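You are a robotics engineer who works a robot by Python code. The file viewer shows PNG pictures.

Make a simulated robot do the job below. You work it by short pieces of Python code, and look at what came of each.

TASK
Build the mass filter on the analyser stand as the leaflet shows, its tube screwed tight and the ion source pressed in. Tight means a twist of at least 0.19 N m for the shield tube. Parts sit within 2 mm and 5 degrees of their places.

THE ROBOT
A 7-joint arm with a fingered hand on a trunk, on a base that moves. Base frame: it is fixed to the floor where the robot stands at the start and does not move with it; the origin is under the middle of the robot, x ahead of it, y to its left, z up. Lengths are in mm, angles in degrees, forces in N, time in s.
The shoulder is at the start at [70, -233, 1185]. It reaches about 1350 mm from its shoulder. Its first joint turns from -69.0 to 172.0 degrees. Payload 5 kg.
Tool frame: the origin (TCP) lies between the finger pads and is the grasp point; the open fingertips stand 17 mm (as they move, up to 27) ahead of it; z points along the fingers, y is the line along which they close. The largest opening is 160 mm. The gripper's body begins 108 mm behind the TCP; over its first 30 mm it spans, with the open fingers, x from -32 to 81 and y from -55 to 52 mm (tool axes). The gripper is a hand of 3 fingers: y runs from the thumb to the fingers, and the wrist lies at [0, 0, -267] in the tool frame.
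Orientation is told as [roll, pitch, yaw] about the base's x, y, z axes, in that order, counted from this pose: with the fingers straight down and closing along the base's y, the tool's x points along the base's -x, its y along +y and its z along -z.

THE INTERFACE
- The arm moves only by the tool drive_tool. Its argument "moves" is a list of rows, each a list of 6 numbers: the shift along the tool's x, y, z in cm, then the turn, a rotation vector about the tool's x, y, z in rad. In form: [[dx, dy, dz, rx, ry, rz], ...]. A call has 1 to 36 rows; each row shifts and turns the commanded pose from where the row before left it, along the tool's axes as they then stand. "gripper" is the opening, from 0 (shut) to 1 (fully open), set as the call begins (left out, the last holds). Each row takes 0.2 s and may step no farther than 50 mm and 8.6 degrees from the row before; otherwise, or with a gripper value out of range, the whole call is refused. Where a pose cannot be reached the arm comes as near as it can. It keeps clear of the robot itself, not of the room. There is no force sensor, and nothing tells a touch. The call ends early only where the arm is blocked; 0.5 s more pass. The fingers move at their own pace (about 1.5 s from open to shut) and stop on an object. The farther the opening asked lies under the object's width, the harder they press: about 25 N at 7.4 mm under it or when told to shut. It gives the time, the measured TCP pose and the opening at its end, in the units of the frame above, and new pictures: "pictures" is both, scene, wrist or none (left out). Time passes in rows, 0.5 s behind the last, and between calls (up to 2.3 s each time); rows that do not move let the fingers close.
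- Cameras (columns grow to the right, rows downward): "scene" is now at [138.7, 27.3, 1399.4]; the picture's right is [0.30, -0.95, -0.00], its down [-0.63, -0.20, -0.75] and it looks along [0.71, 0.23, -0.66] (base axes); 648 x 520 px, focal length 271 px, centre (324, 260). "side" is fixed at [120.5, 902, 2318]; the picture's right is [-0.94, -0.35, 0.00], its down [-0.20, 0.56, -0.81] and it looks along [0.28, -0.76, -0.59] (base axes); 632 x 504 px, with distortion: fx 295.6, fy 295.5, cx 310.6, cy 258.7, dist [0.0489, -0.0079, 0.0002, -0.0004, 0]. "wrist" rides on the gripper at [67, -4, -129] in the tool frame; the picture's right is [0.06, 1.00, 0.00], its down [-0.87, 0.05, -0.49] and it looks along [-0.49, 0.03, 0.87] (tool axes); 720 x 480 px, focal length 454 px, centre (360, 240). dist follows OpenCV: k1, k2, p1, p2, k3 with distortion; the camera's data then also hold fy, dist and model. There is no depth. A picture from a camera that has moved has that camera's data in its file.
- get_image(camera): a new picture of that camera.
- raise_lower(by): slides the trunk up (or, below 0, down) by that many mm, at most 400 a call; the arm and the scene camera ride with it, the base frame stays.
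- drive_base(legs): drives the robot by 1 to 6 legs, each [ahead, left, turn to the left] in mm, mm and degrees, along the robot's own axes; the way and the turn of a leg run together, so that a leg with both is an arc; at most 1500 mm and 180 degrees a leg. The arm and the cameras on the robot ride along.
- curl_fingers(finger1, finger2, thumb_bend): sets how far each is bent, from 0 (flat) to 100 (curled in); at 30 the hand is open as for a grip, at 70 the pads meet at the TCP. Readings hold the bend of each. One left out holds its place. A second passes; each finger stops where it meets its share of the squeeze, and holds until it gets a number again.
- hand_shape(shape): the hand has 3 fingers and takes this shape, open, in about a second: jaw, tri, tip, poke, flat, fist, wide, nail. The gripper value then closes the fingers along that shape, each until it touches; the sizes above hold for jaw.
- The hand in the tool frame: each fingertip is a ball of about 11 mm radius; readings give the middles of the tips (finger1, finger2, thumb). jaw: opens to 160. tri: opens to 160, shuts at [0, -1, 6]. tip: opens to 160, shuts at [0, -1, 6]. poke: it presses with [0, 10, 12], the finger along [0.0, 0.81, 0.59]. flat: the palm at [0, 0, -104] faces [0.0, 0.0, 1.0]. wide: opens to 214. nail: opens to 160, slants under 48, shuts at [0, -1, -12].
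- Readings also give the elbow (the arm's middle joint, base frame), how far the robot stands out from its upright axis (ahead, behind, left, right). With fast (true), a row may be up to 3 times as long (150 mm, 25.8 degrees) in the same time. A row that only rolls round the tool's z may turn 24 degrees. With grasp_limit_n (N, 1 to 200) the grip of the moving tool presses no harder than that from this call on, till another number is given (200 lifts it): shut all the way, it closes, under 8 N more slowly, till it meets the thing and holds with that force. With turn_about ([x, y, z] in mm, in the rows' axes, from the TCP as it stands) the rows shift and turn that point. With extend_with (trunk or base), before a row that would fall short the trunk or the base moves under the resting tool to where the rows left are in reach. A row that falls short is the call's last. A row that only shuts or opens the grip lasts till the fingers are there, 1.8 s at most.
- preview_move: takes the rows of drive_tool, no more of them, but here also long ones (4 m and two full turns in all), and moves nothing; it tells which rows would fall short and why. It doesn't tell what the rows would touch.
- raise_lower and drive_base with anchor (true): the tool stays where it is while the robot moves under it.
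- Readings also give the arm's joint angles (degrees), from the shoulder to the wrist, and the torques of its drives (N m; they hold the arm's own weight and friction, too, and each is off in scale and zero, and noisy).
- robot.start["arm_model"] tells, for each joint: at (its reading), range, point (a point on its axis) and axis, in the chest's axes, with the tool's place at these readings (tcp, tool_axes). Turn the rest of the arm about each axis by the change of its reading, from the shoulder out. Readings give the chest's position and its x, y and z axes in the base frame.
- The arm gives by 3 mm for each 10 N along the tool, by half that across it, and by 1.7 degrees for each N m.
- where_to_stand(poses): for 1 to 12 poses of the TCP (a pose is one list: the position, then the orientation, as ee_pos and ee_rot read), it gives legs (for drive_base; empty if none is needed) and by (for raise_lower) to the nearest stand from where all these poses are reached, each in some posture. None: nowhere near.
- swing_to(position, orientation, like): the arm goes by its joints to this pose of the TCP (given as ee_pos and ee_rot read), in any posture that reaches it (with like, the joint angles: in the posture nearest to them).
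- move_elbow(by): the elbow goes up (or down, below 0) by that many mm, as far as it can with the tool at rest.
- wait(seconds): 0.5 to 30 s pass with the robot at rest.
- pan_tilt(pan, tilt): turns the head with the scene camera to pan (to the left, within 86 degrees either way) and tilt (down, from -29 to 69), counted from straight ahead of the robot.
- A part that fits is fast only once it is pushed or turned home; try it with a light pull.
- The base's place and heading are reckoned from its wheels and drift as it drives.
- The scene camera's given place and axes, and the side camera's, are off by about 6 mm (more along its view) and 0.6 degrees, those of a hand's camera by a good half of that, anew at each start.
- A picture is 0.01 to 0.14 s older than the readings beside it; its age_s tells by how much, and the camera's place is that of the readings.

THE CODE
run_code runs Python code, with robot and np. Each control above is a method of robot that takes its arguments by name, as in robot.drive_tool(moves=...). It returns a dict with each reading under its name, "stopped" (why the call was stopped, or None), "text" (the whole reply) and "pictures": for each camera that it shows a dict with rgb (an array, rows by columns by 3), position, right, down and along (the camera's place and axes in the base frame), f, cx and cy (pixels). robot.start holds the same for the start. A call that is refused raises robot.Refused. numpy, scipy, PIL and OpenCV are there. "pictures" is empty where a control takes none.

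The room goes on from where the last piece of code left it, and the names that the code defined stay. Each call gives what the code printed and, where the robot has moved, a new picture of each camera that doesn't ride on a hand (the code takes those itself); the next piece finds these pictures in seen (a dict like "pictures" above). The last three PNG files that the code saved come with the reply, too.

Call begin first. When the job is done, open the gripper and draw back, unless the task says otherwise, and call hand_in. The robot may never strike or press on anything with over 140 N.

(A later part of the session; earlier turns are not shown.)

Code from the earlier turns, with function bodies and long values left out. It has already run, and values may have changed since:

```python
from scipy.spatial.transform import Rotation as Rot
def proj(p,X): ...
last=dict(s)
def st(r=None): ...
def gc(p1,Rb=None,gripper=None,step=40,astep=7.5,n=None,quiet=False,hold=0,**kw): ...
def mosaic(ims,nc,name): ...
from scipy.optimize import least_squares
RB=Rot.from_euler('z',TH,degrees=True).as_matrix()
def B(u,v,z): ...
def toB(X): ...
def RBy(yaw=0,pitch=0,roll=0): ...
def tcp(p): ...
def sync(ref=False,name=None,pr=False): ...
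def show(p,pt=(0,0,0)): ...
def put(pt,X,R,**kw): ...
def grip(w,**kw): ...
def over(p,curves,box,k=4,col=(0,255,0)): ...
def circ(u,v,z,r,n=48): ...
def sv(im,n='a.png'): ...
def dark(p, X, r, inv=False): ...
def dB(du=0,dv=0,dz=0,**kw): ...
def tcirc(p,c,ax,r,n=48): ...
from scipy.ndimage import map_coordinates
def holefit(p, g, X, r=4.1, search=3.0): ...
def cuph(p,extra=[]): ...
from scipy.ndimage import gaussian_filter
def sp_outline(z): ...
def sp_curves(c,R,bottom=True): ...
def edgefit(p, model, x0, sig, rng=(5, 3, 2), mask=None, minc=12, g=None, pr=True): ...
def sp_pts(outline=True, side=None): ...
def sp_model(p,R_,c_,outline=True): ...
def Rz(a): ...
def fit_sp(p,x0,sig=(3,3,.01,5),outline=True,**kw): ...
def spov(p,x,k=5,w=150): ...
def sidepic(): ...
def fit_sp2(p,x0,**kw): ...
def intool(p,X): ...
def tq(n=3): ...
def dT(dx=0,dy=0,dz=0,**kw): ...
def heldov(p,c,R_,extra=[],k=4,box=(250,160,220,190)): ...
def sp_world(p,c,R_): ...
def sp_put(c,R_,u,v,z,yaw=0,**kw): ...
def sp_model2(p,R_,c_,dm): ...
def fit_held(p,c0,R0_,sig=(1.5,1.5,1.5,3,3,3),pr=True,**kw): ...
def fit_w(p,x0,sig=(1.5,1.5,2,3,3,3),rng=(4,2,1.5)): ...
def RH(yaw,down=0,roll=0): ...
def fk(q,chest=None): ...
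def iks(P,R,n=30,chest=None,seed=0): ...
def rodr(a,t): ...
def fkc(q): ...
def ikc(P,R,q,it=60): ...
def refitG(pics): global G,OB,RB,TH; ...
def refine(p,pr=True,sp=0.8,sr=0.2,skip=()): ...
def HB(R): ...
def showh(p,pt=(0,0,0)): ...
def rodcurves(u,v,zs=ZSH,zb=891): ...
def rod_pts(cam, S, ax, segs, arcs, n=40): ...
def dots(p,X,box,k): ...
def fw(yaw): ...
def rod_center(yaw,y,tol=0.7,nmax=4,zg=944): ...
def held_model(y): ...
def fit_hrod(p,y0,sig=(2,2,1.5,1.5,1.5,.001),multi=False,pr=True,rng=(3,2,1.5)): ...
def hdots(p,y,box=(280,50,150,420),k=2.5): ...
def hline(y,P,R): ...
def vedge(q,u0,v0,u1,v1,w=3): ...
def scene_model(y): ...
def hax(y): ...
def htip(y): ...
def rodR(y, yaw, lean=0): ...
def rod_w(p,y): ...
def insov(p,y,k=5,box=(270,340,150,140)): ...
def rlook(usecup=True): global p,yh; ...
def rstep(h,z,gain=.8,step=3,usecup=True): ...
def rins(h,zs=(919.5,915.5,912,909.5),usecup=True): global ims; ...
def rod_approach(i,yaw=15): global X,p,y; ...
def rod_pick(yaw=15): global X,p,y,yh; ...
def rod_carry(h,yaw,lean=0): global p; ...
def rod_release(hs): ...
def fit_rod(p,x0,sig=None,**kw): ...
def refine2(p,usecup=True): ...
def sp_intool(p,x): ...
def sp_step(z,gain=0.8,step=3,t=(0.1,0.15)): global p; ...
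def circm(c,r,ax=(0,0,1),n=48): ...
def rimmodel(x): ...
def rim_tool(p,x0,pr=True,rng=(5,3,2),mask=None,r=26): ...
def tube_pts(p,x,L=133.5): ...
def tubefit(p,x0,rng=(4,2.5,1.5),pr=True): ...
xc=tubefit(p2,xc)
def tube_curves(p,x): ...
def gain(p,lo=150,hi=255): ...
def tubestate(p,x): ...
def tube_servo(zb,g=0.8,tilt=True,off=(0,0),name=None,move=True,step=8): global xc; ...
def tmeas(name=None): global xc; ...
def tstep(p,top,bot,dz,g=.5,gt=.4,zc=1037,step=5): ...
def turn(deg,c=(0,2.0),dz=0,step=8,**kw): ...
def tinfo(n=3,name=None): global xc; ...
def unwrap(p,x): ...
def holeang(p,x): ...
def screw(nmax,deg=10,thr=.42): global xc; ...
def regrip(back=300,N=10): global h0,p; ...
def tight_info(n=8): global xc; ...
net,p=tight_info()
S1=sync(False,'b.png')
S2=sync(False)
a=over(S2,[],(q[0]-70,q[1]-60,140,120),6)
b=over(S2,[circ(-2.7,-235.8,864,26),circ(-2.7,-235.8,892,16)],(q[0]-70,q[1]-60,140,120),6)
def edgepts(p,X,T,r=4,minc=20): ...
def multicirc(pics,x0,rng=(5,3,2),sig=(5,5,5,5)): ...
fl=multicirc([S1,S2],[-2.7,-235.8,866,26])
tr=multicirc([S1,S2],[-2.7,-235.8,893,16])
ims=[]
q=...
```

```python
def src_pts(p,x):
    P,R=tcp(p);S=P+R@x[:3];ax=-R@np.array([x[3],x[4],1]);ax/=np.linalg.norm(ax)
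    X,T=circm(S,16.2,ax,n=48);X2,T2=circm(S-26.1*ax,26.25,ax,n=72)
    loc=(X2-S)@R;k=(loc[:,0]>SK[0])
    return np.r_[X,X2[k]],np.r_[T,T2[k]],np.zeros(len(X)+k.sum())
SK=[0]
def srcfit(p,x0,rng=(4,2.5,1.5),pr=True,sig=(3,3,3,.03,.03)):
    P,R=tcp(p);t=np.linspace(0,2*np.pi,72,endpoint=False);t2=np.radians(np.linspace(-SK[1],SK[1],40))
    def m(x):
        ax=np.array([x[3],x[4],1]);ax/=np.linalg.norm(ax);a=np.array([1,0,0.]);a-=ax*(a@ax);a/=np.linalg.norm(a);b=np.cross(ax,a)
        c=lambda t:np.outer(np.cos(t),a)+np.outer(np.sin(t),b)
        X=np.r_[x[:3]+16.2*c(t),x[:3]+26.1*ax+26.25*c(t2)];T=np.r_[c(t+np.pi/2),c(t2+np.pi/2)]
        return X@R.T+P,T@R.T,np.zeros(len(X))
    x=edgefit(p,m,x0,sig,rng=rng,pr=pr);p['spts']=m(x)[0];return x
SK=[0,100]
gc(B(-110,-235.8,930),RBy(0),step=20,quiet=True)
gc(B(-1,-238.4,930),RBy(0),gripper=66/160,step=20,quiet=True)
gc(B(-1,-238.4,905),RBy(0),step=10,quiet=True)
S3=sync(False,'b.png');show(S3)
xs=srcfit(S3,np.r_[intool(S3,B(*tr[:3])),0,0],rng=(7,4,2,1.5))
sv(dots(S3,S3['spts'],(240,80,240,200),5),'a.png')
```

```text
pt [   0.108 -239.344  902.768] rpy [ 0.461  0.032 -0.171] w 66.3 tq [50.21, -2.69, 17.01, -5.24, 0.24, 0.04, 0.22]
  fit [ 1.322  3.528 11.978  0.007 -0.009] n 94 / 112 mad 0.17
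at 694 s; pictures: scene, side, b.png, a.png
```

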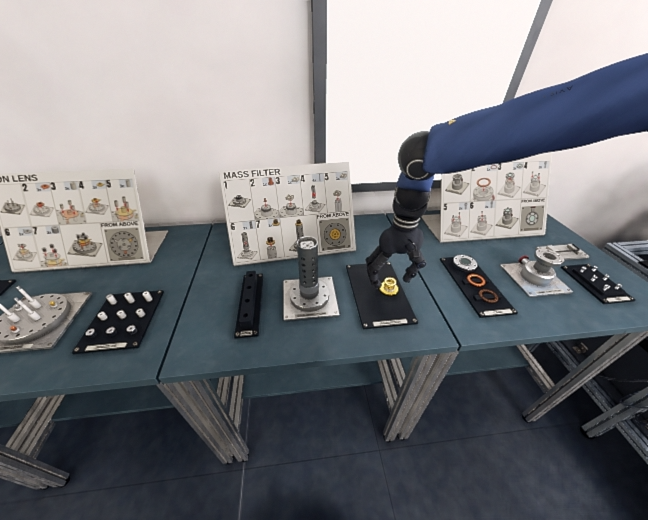

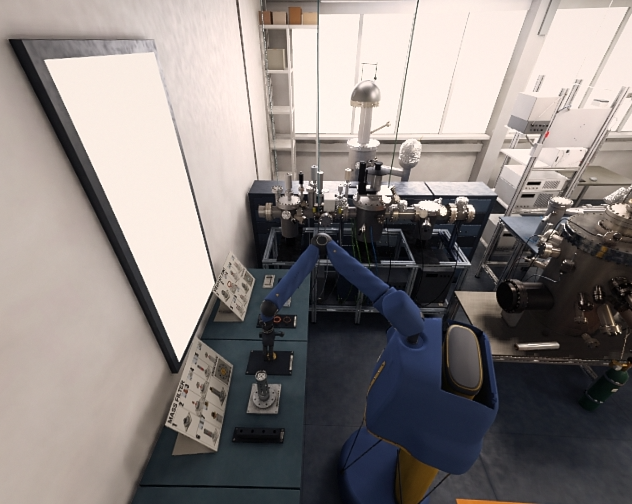

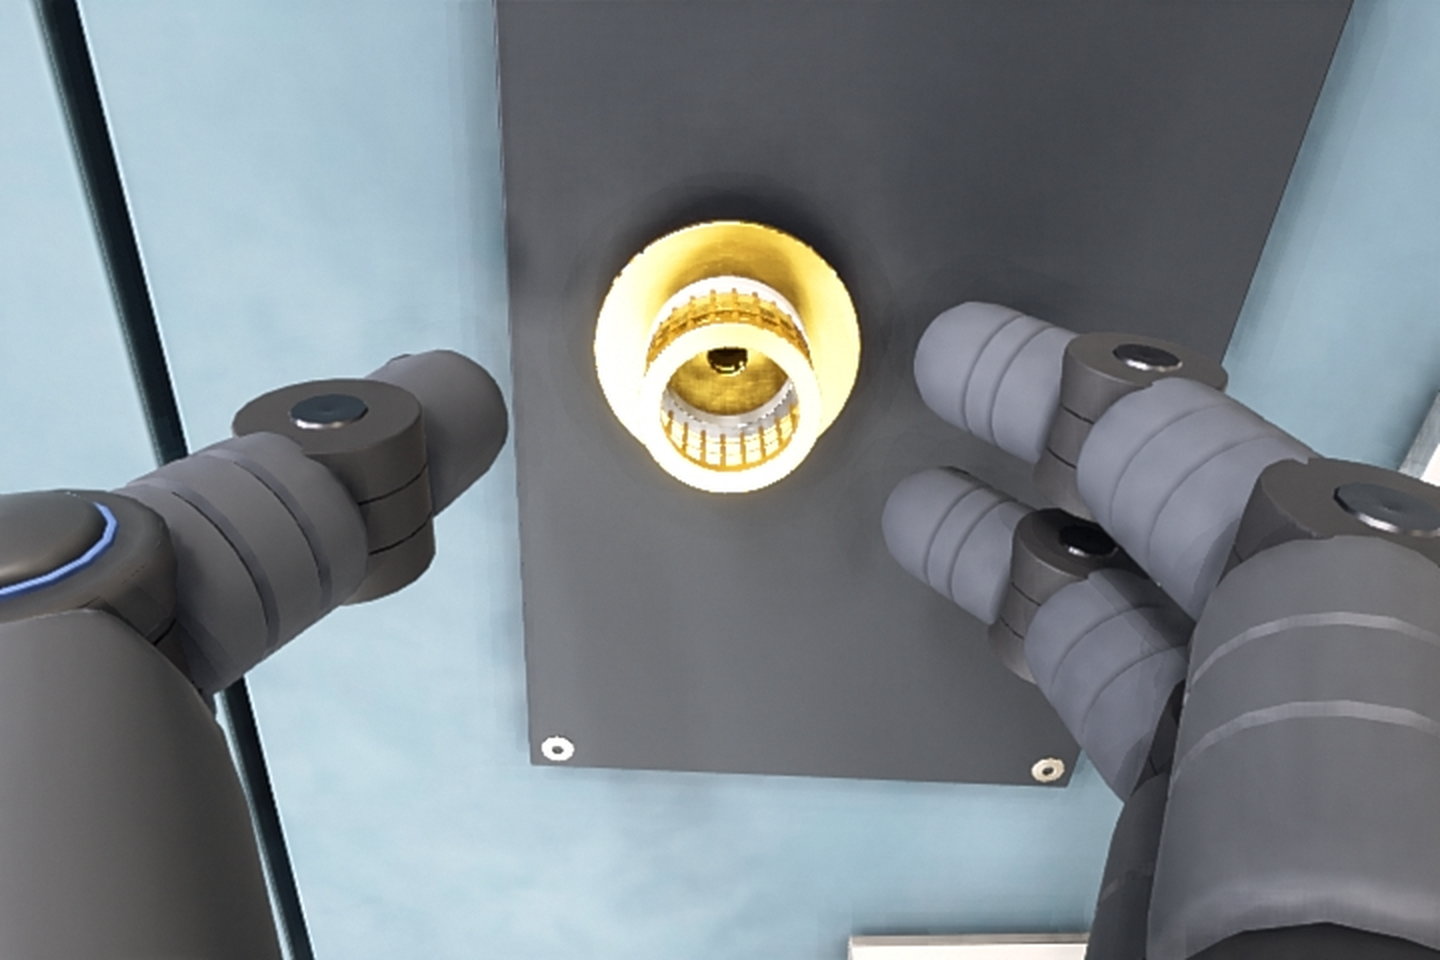

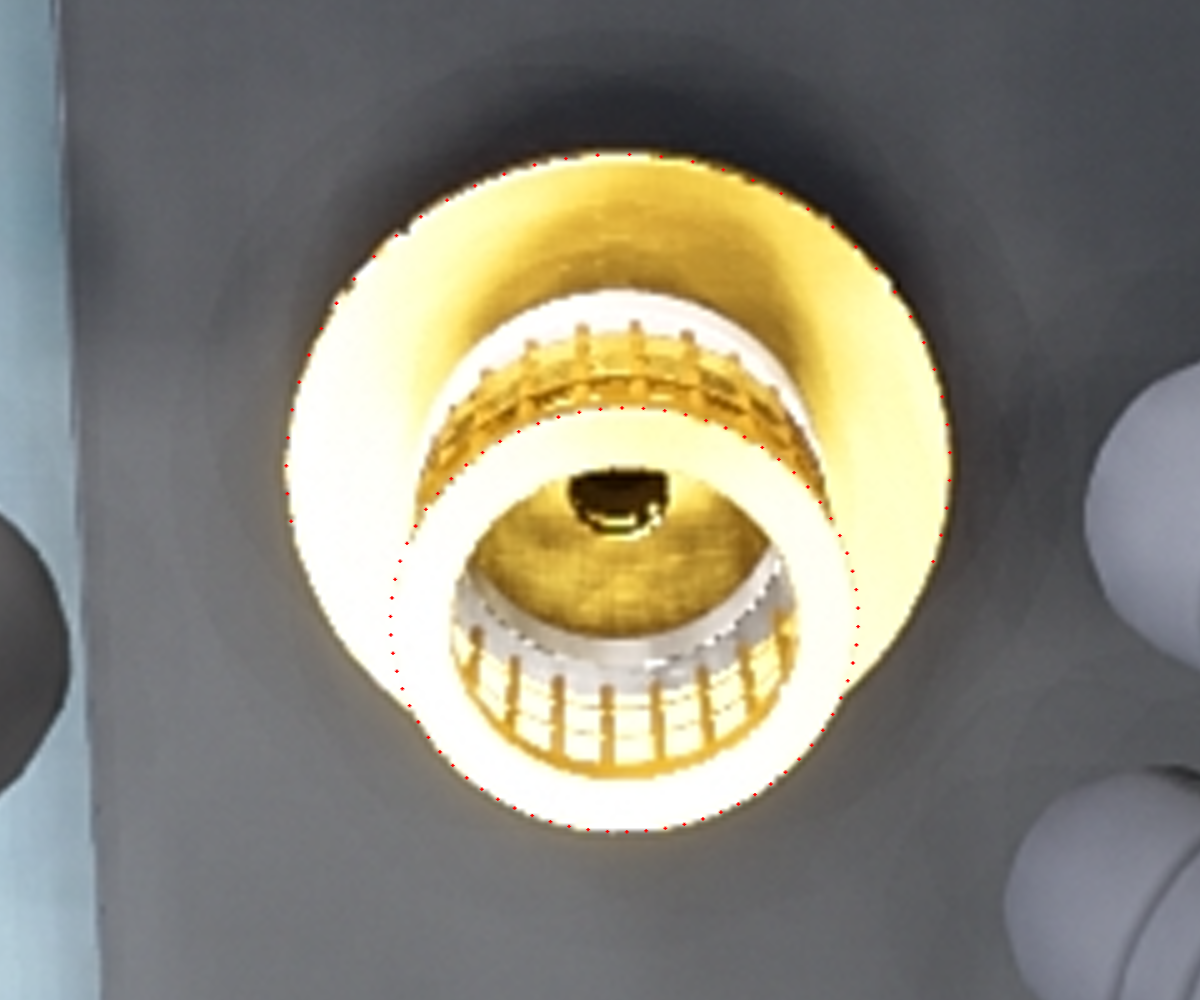

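```python
tg=np.array([-.4,2.6,-3.0])
e=xs[:3]-tg
P,R=tcp(S3)
gc(P+R@e*[1,1,1],RBy(0),step=6,quiet=True)
S4=sync(False);xs=srcfit(S4,np.r_[tg,0,0],rng=(8,4,2,1.5))
for i in range(3):
    e=xs[:3]-tg
    if np.abs(e).max()<.6:break
    dT(*(e*.7))
    S4=sync(False);xs=srcfit(S4,np.r_[xs[:3]-e*.7,0,0],rng=(5,3,2,1.5))
grip(38,grasp_limit_n=5)
S4=sync(False,'b.png');show(S4);xs=srcfit(S4,xs)
sv(dots(S4,S4['spts'],(240,100,240,200),5),'a.png')
```

```text
fit [-0.541  2.769 -2.718  0.007 -0.001] n 101 / 112 mad 0.16
  grip 36.3 [61.0, 61.0, 61.0] [[14.1, 28.4, 6.3], [-15.2, 29.4, 6.0], [-0.1, -30.4, 5.2]] None
  pt [  -1.887 -238.678  888.249] rpy [-0.221  0.255  0.101] w 36.3 tq [50.66, -3.1, 16.94, -5.04, 0.13, 0.06, 0.17]
  fit [-0.945  2.233 -2.928  0.004  0.006] n 93 / 112 mad 0.15
at 697 s; pictures: scene, side, b.png, a.png
```

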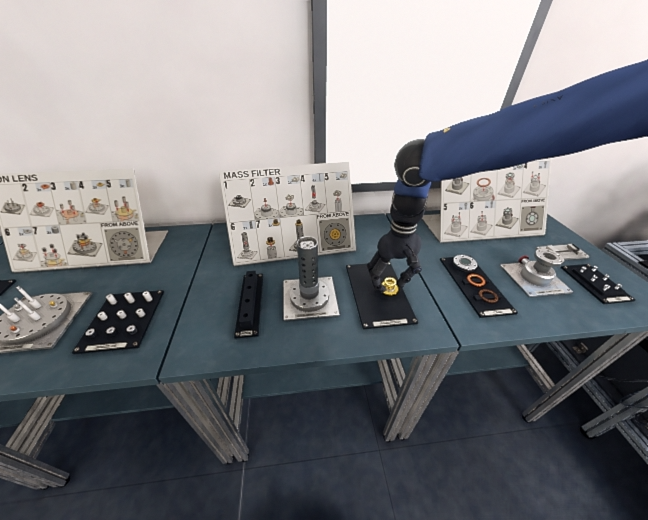

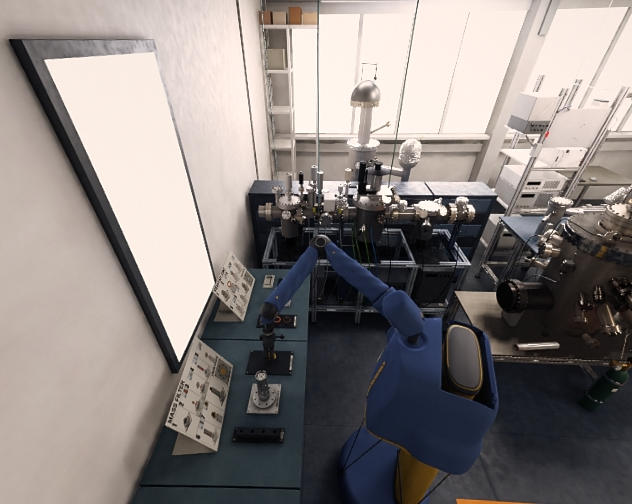

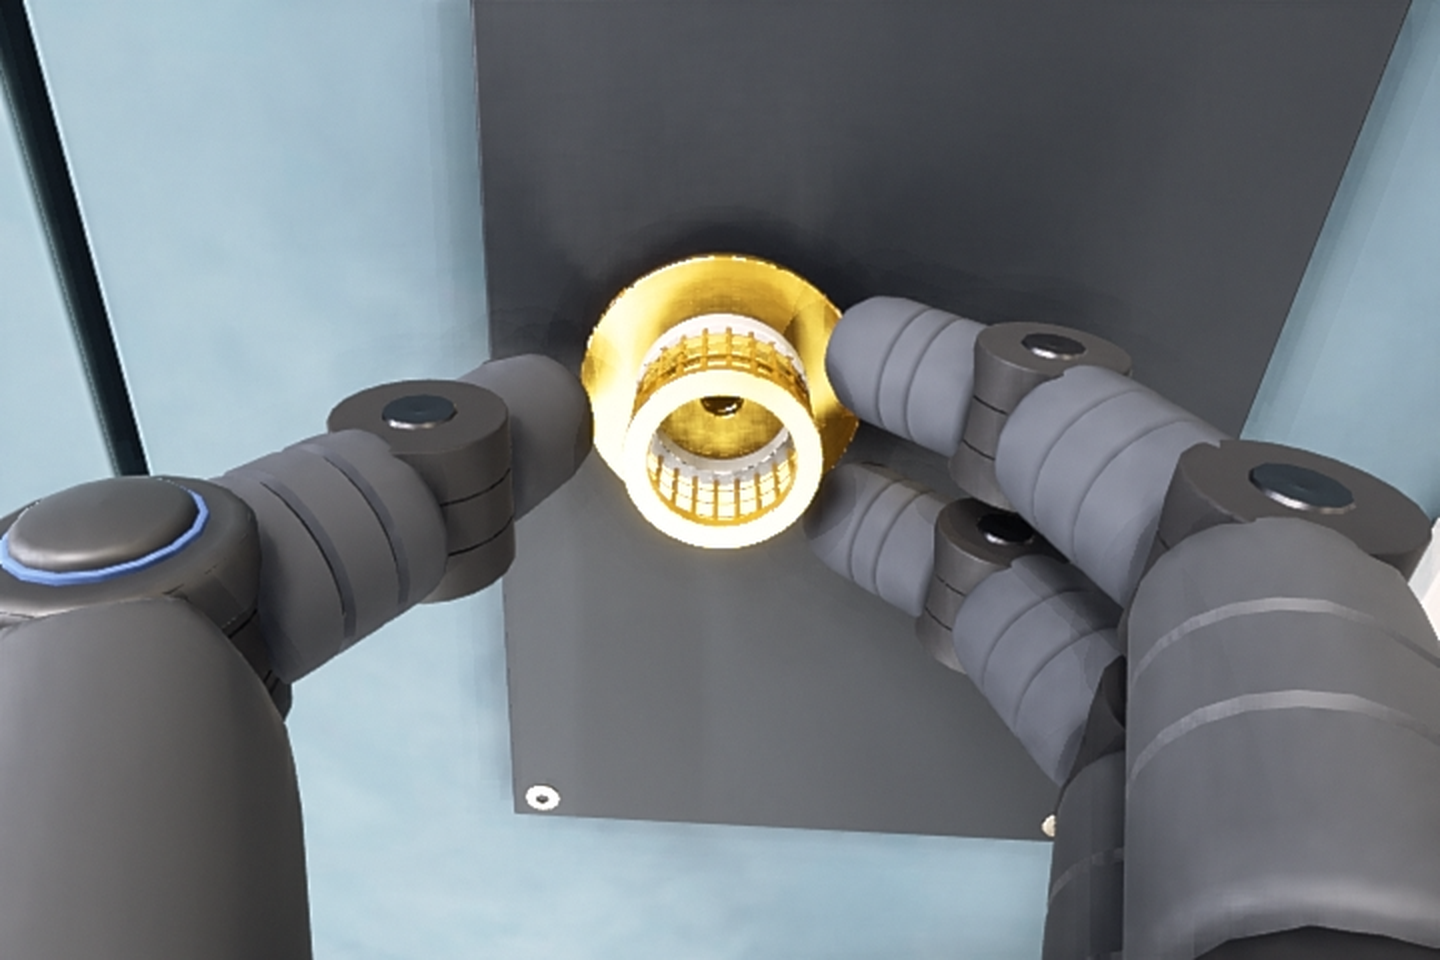

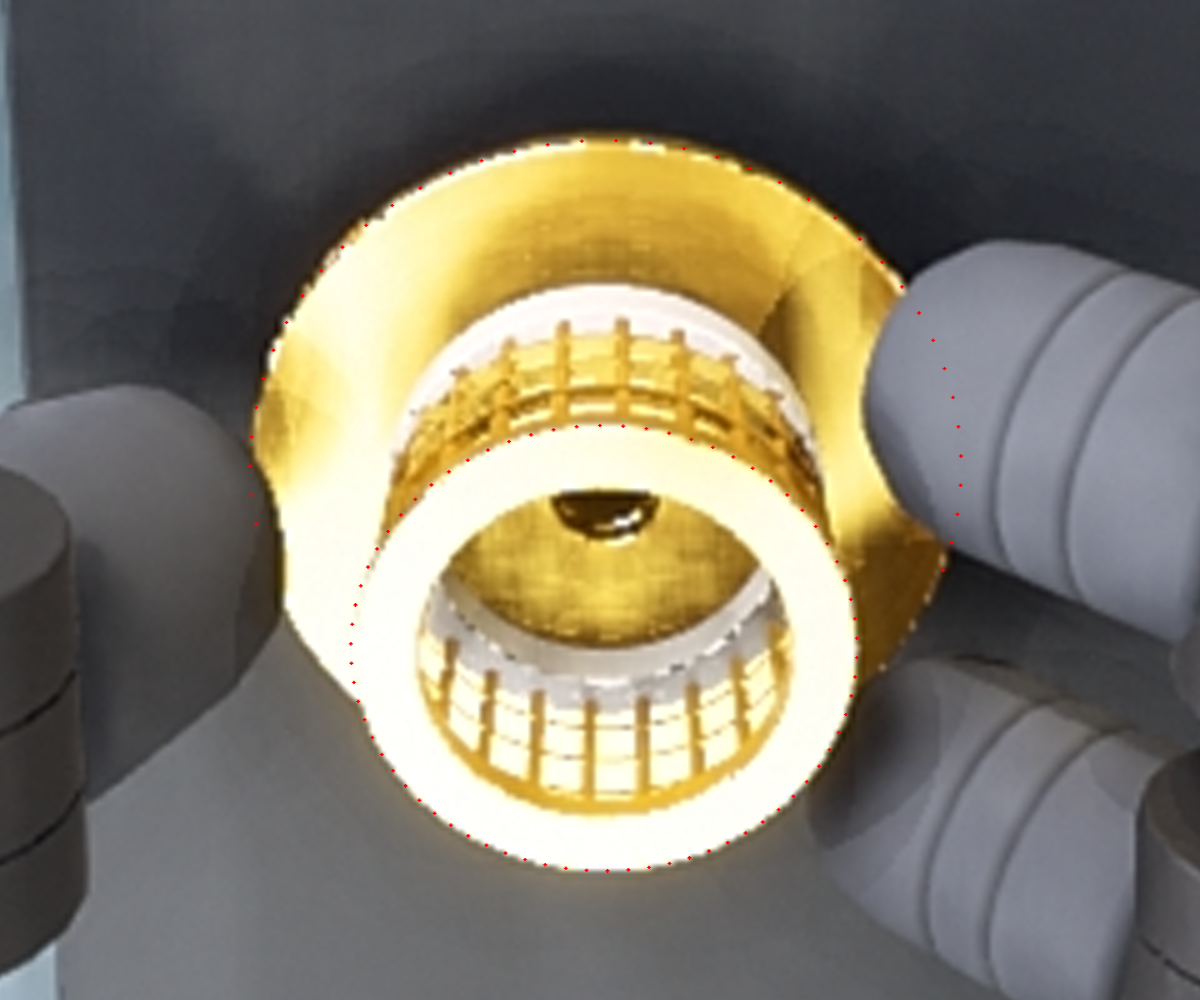

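```python
grip(28,grasp_limit_n=5)
grip(0,grasp_limit_n=5)
grip(0,grasp_limit_n=8)
SK=[0,55]
S5=sync(False);show(S5);xs=srcfit(S5,xs)
dB(dz=20,step=5)
S6=sync(False,'b.png');show(S6);xs=srcfit(S6,xs)
sv(dots(S6,S6['spts'],(240,100,240,200),5),'a.png')
```

```text
grip 29.1 [63.0, 63.0, 63.0] [[15.1, 24.0, 6.0], [-15.1, 25.2, 4.7], [0.1, -26.5, 3.5]] None
  grip 23.9 [64.0, 64.0, 64.0] [[14.5, 22.0, 5.8], [-14.8, 22.6, 5.6], [-0.4, -22.7, 4.4]] None
  grip 22.8 [65.0, 64.0, 64.0] [[14.5, 22.0, 5.8], [-14.8, 22.6, 5.6], [-0.4, -22.7, 4.4]] None
  pt [  -1.902 -238.656  888.342] rpy [-0.21   0.262  0.099] w 22.8 tq [50.85, -3.33, 17.68, -5.41, 0.01, 0.22, 0.28]
  fit [-1.043  2.223 -2.748  0.006 -0.001] n 106 / 112 mad 0.16
  pt [   0.092 -238.456  909.87 ] rpy [-0.223  0.065  0.119] w 23.1 tq [50.5, -4.2, 16.6, -6.65, 0.03, 0.14, 0.26]
  fit [-0.723  2.719 -2.762 -0.016 -0.021] n 104 / 112 mad 0.16
at 701 s; pictures: scene, side, b.png, a.png
```

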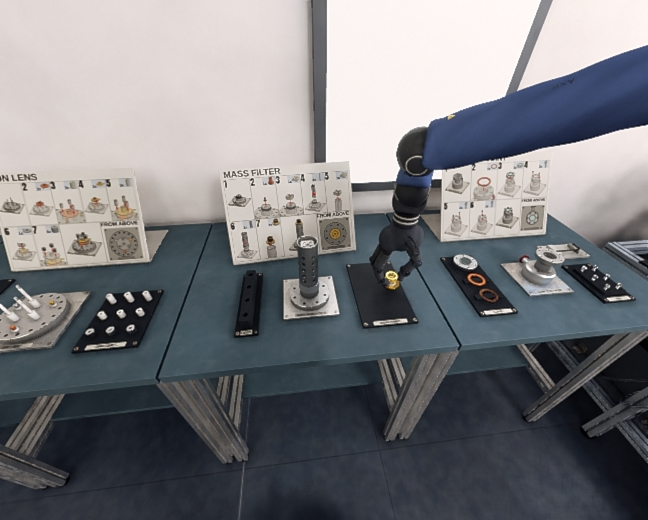

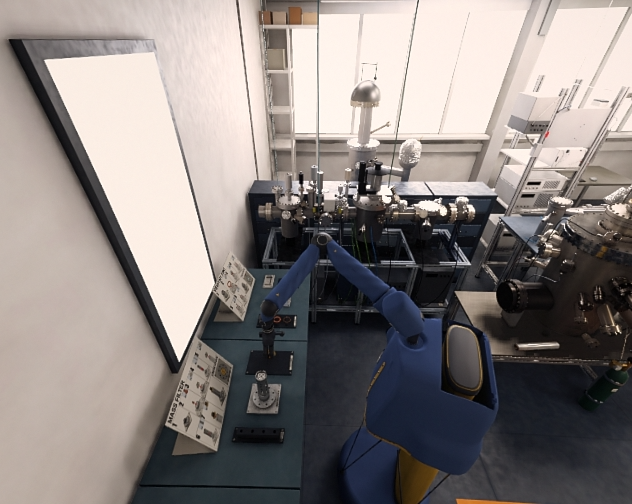

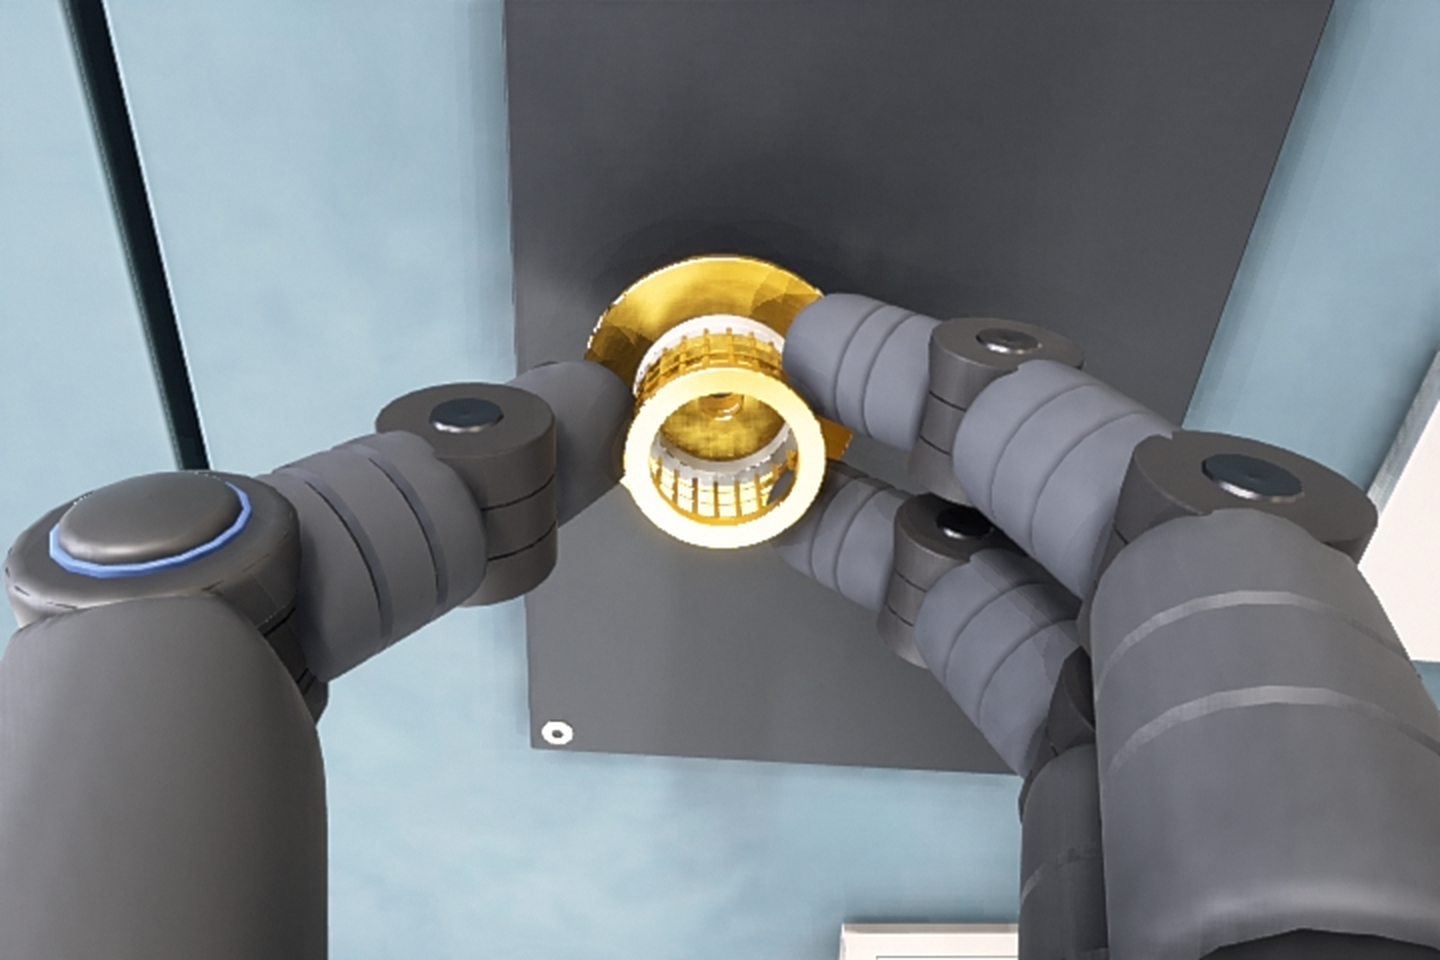

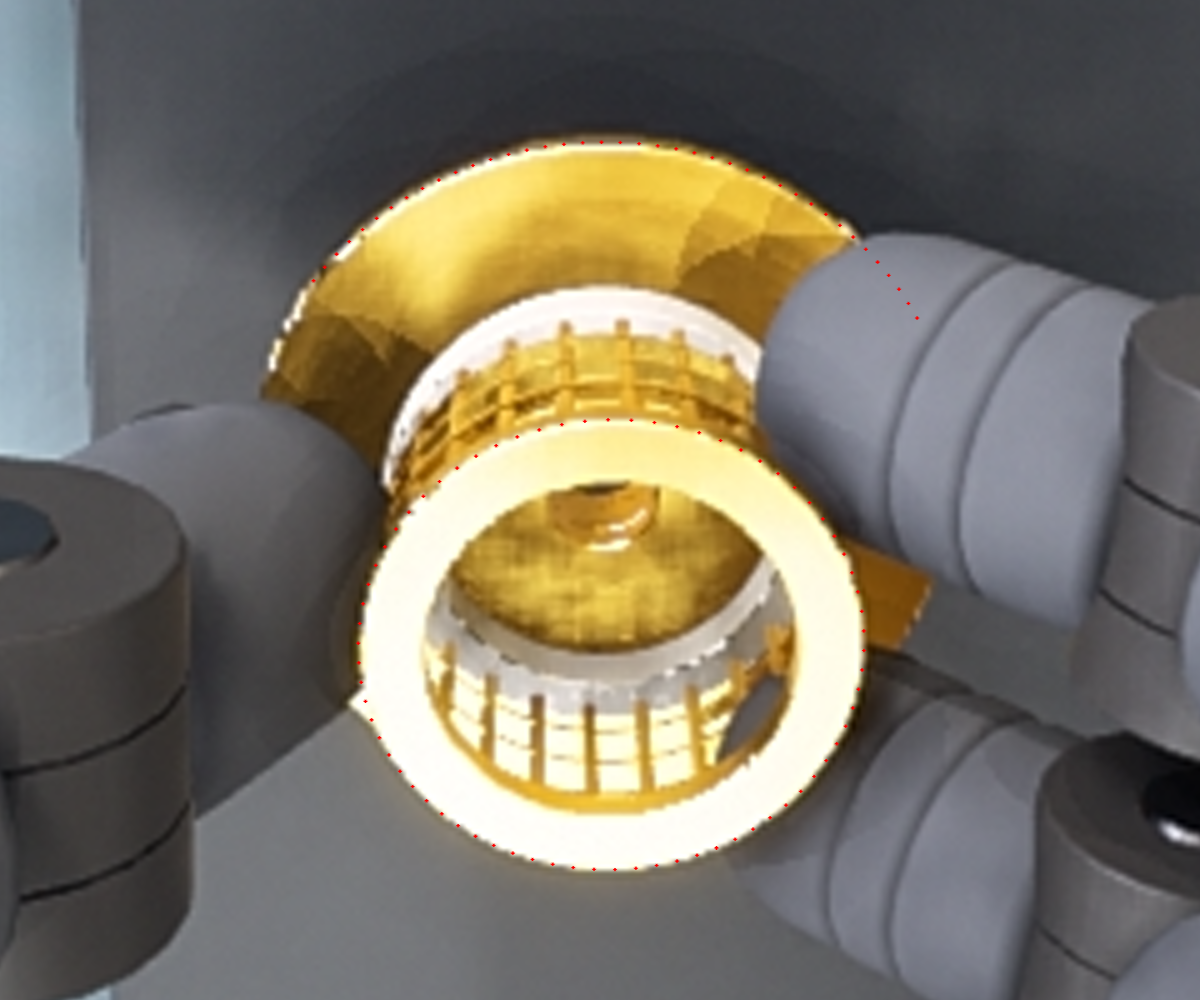

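```python
gc(B(0,-238,1120),RBy(0),step=20,quiet=True)
gc(B(38,-2.5,1120),RBy(0),step=20,quiet=True)
gc(B(38,-2.5,1104),RBy(0),step=8,quiet=True)
def smeas(name=None,pr=True):
    global xs
    p=sync(True,name);xs=srcfit(p,xs,pr=False);P,R=tcp(p);ax=np.array([xs[3],xs[4],1]);ax/=np.linalg.norm(ax)
    top=toB(P+R@xs[:3]);bot=toB(P+R@(xs[:3]+36*ax));flg=toB(P+R@(xs[:3]+26.1*ax))
    if pr:print('top',top.round(1),'flange',flg.round(2),'bot',bot.round(1),'x',xs[:3].round(1),xs[3:].round(3),'nh',p['nh'],'tq',np.array(last['joint torques'])[[0,3,4,5]],last['width'])
    return p,top,bot
p,top,bot=smeas('b.png')
rim=edgefit(p,rimmodel,[0.5,0,1052.1,26],[3,3,1,.01],rng=(3,2,1.5))
sv(over(p,[circ(*rim)],(240,20,240,260),4),'a.png')
```

```text
top [  37.8    2.5 1104.4] flange [  38.43    1.63 1078.32] bot [  38.7    1.3 1068.4] x [-1.   2.3 -2.5] [-0.026 -0.035] nh 1 tq [ 46.63 -10.43   0.31  -0.06] 22.6
  fit [   0.971    0.157 1049.218   25.999] n 35 / 48 mad 0.17
at 707 s; pictures: scene, side, b.png, a.png
```

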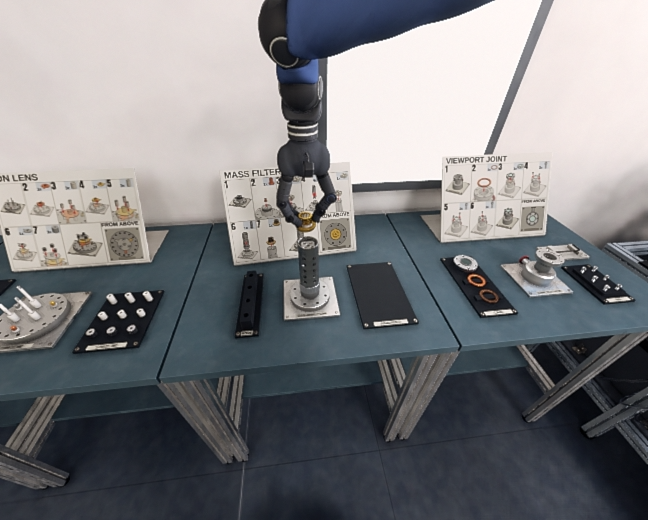

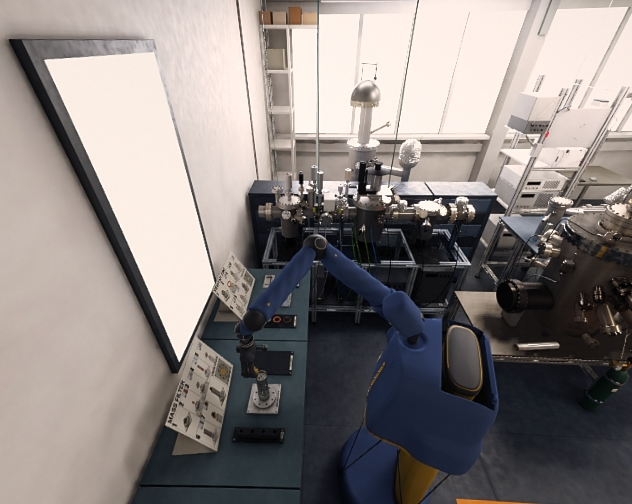

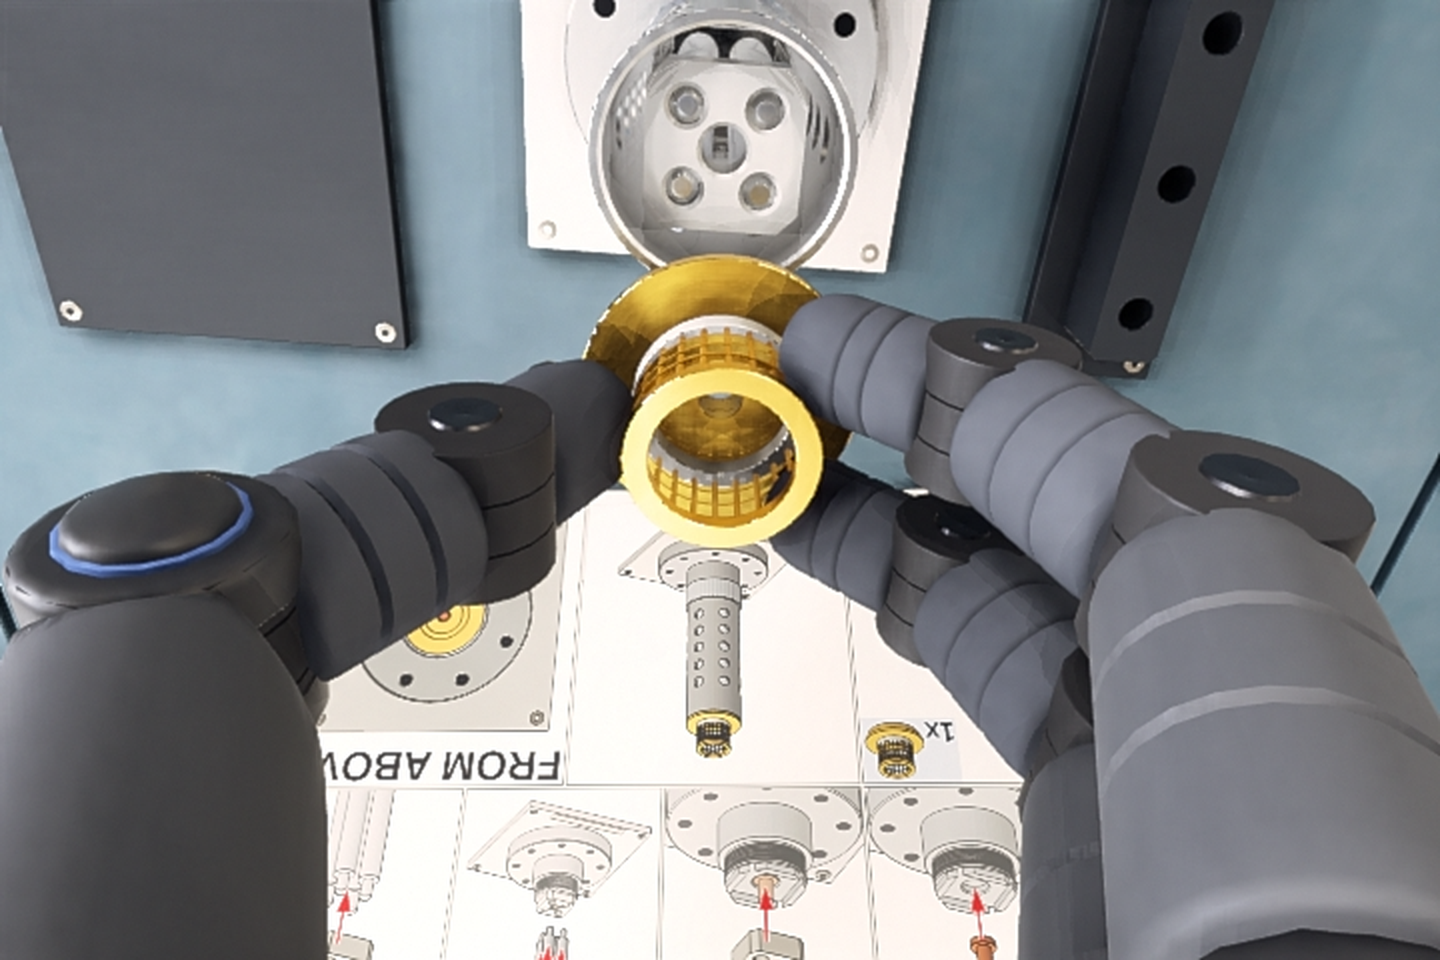

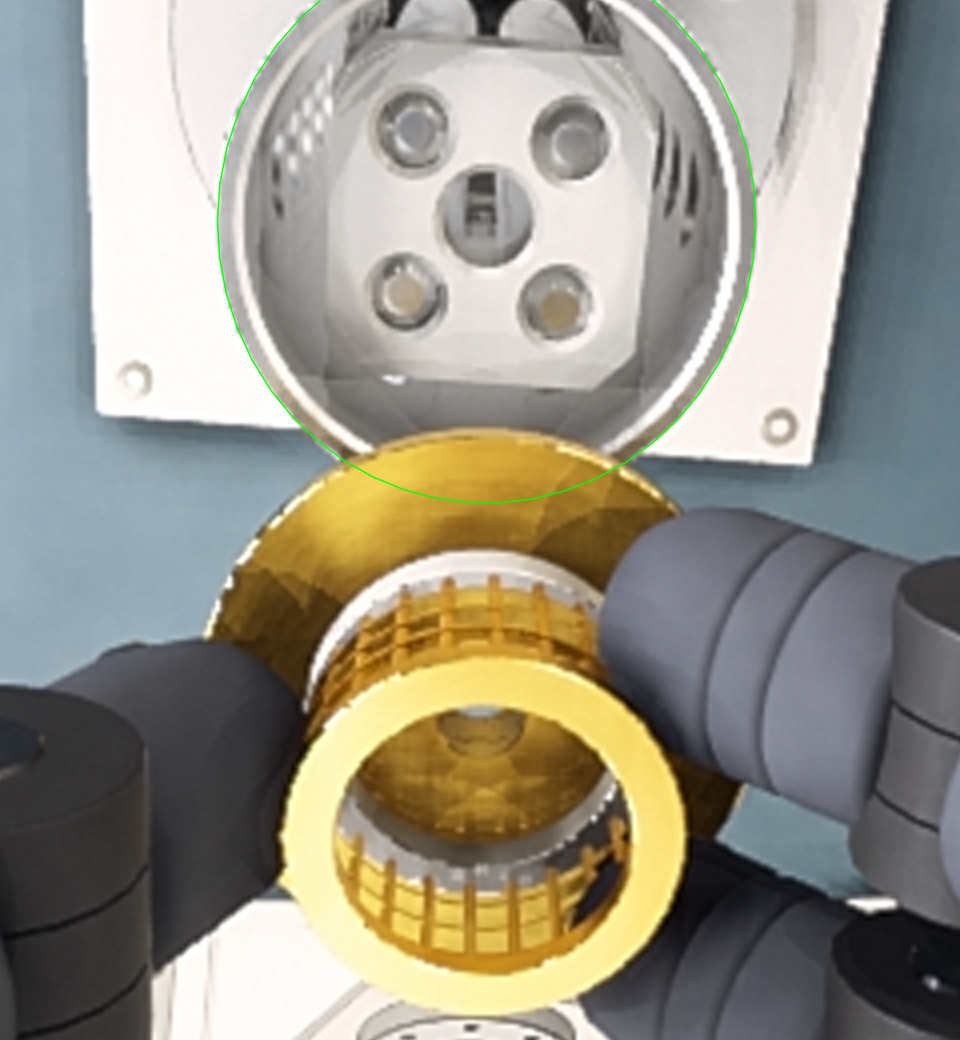

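```python
soff=np.array([0.6,0.1])
def sstep(p,top,bot,z=None,dz=None,g=.7,gt=.7,step=4):
    P,R=tcp(p);d=(top-bot)/36
    w=np.cross(d,[0,0,1.])*gt
    R2=RB@Rot.from_rotvec(w).as_matrix()@RB.T@R
    put(intool(p,B(*bot)),B(bot[0]+(soff[0]-bot[0])*g,bot[1]+(soff[1]-bot[1])*g,z if z is not None else bot[2]+dz),R2,step=step)
sstep(p,top,bot,z=1066,g=1,gt=.8,step=10)
p,top,bot=smeas()
sstep(p,top,bot,z=1061)
p,top,bot=smeas('b.png')
def tubeside(x):
    X,T,s=rod_pts(p['position'],B(*x[:3]),RB[:,2],[(-45,-115,26,20)],[(0,26,True),(-133.5,28,True)]);return X,T,s
rim=edgefit(p,tubeside,[0.5,0,1052.1],[3,3,.3],rng=(3,2,1.5))
sv(over(p,[circ(*rim,26)],(260,20,200,260),5),'a.png')
```

```text
top [   0.4   -0.2 1102.5] flange [   0.59   -0.01 1076.44] bot [   0.7    0.1 1066.5] x [-1.3  2.4 -1.8] [-0.028 -0.017] nh 5 tq [45.16 -9.01  0.12  0.23] 22.6
top [   0.5   -0.  1098.1] flange [   0.6     0.02 1072.  ] bot [   0.6    0.  1062.1] x [-1.3  2.4 -1.8] [-0.027 -0.024] nh 5 tq [46.16 -9.75  0.31  0.02] 22.6
  fit [   0.563    0.155 1053.093] n 54 / 58 mad 0.22
at 709 s; pictures: scene, side, b.png, a.png
```

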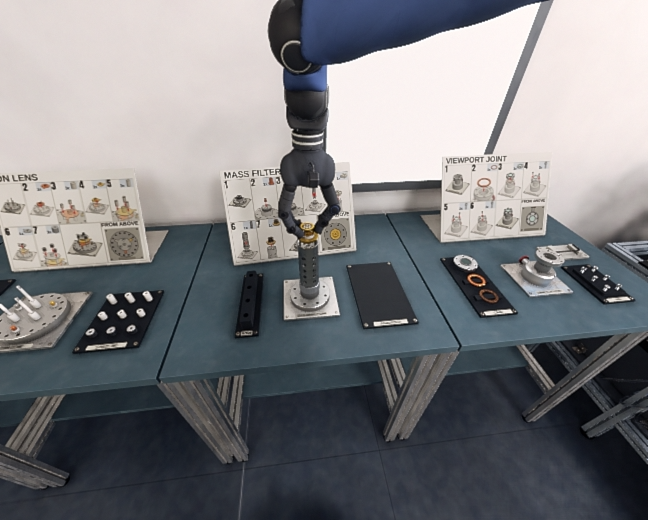

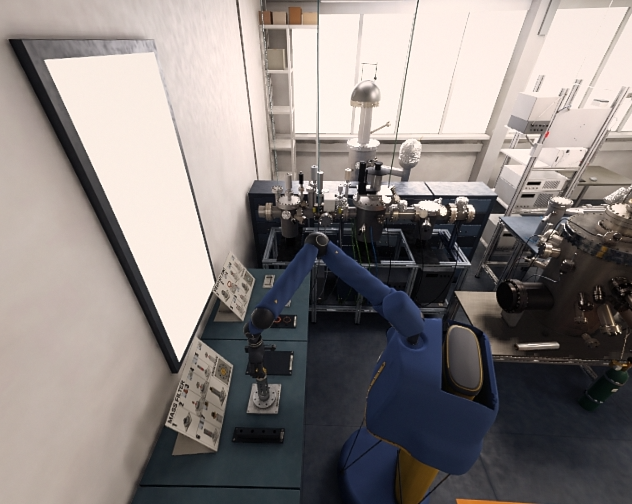

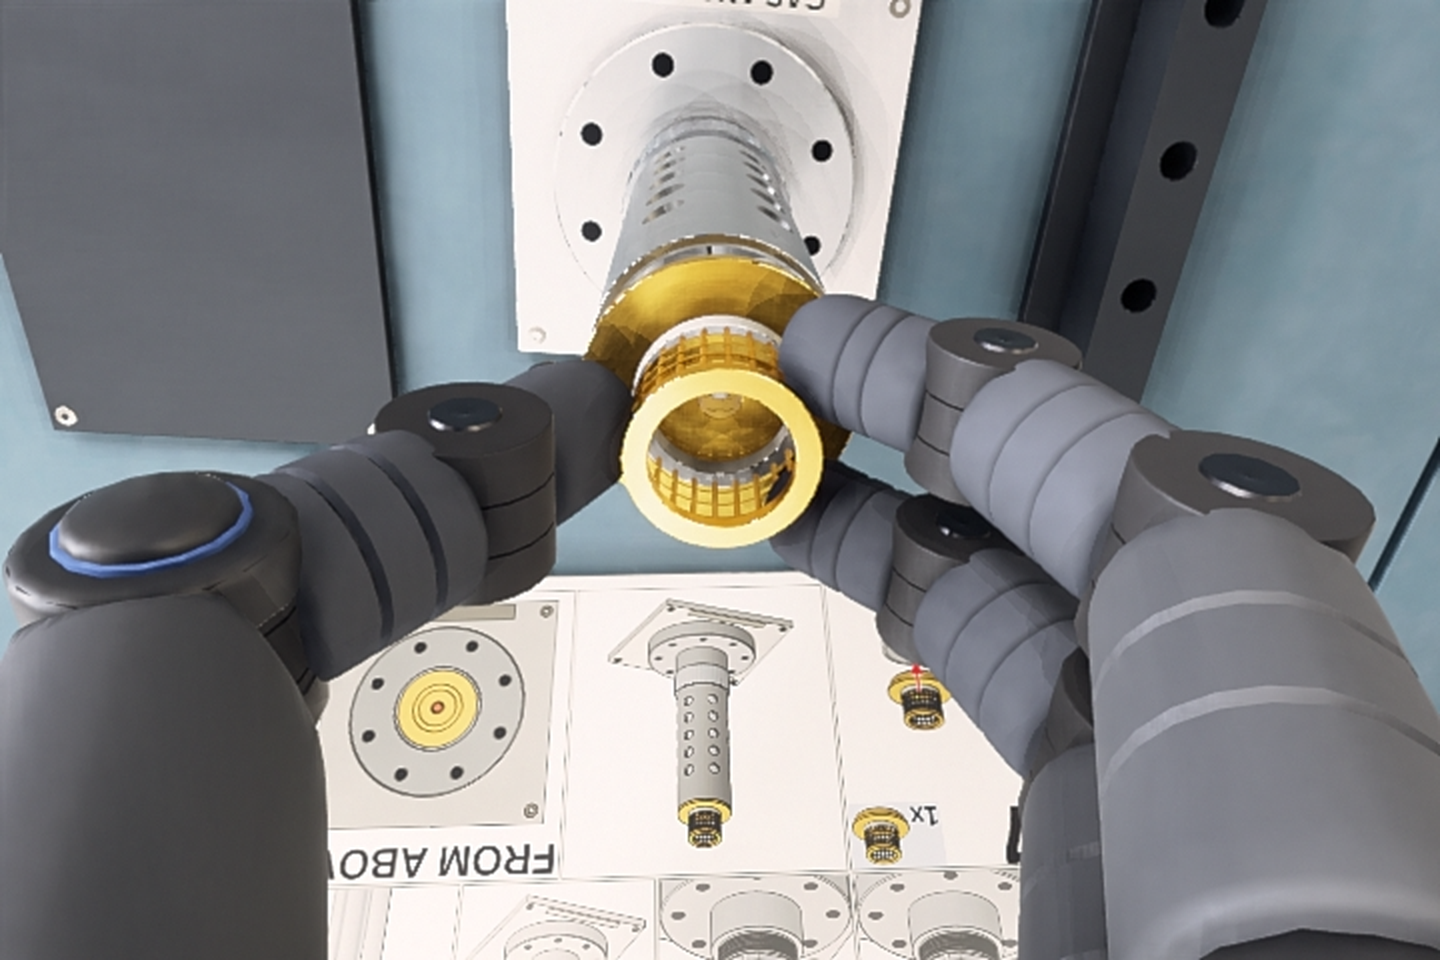

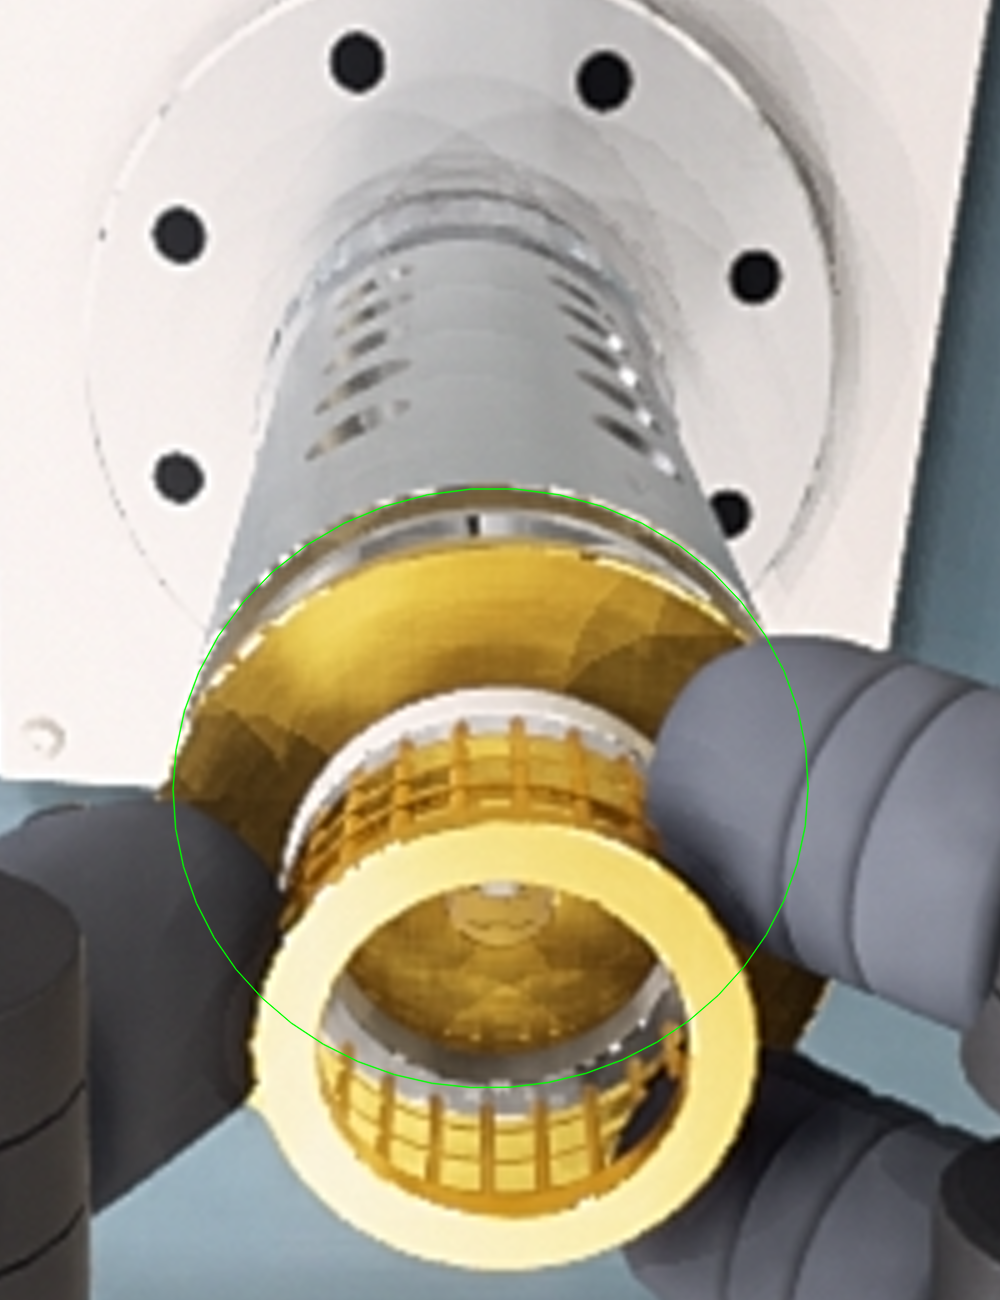

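```python
T0=tq(6);print(T0)
zs=[bot[2]];z_in=xs[2]
for i in range(14):
    sstep(p,top,bot,dz=-3 if bot[2]>1057 else -1.5,g=.5,gt=.25,step=3)
    p,top,bot=smeas();zs.append(bot[2])
    if last['joint torques'][0]<T0[0]-2.6 or xs[2]<z_in-1.2 or bot[2]<1045 or (i>1 and zs[-3]-zs[-1]<1.0): print('check');break
print(tq(6))
sv(over(p,[circ(.6,.1,1052.1,26)],(260,20,200,260),5),'a.png')
```

```text
[45.932  5.512 17.26  -9.397  0.158  0.123  0.262]
top [   2.    -0.8 1094.2] flange [   1.07   -0.75 1068.08] bot [   0.7   -0.7 1058.2] x [-1.8  2.3 -1.8] [ 0.013 -0.018] nh 5 tq [46.99 -8.39  0.22  0.06] 22.9
top [   0.3   -0.4 1092.4] flange [  -1.36   -0.35 1066.31] bot [  -2.    -0.3 1056.4] x [-1.1  2.2 -3.2] [ 0.049 -0.017] nh 5 tq [46.63 -8.91  0.28  0.1 ] 22.9
check
[46.652  5.627 17.483 -8.793  0.118  0.072  0.327]
at 715 s; pictures: scene, side, a.png
```

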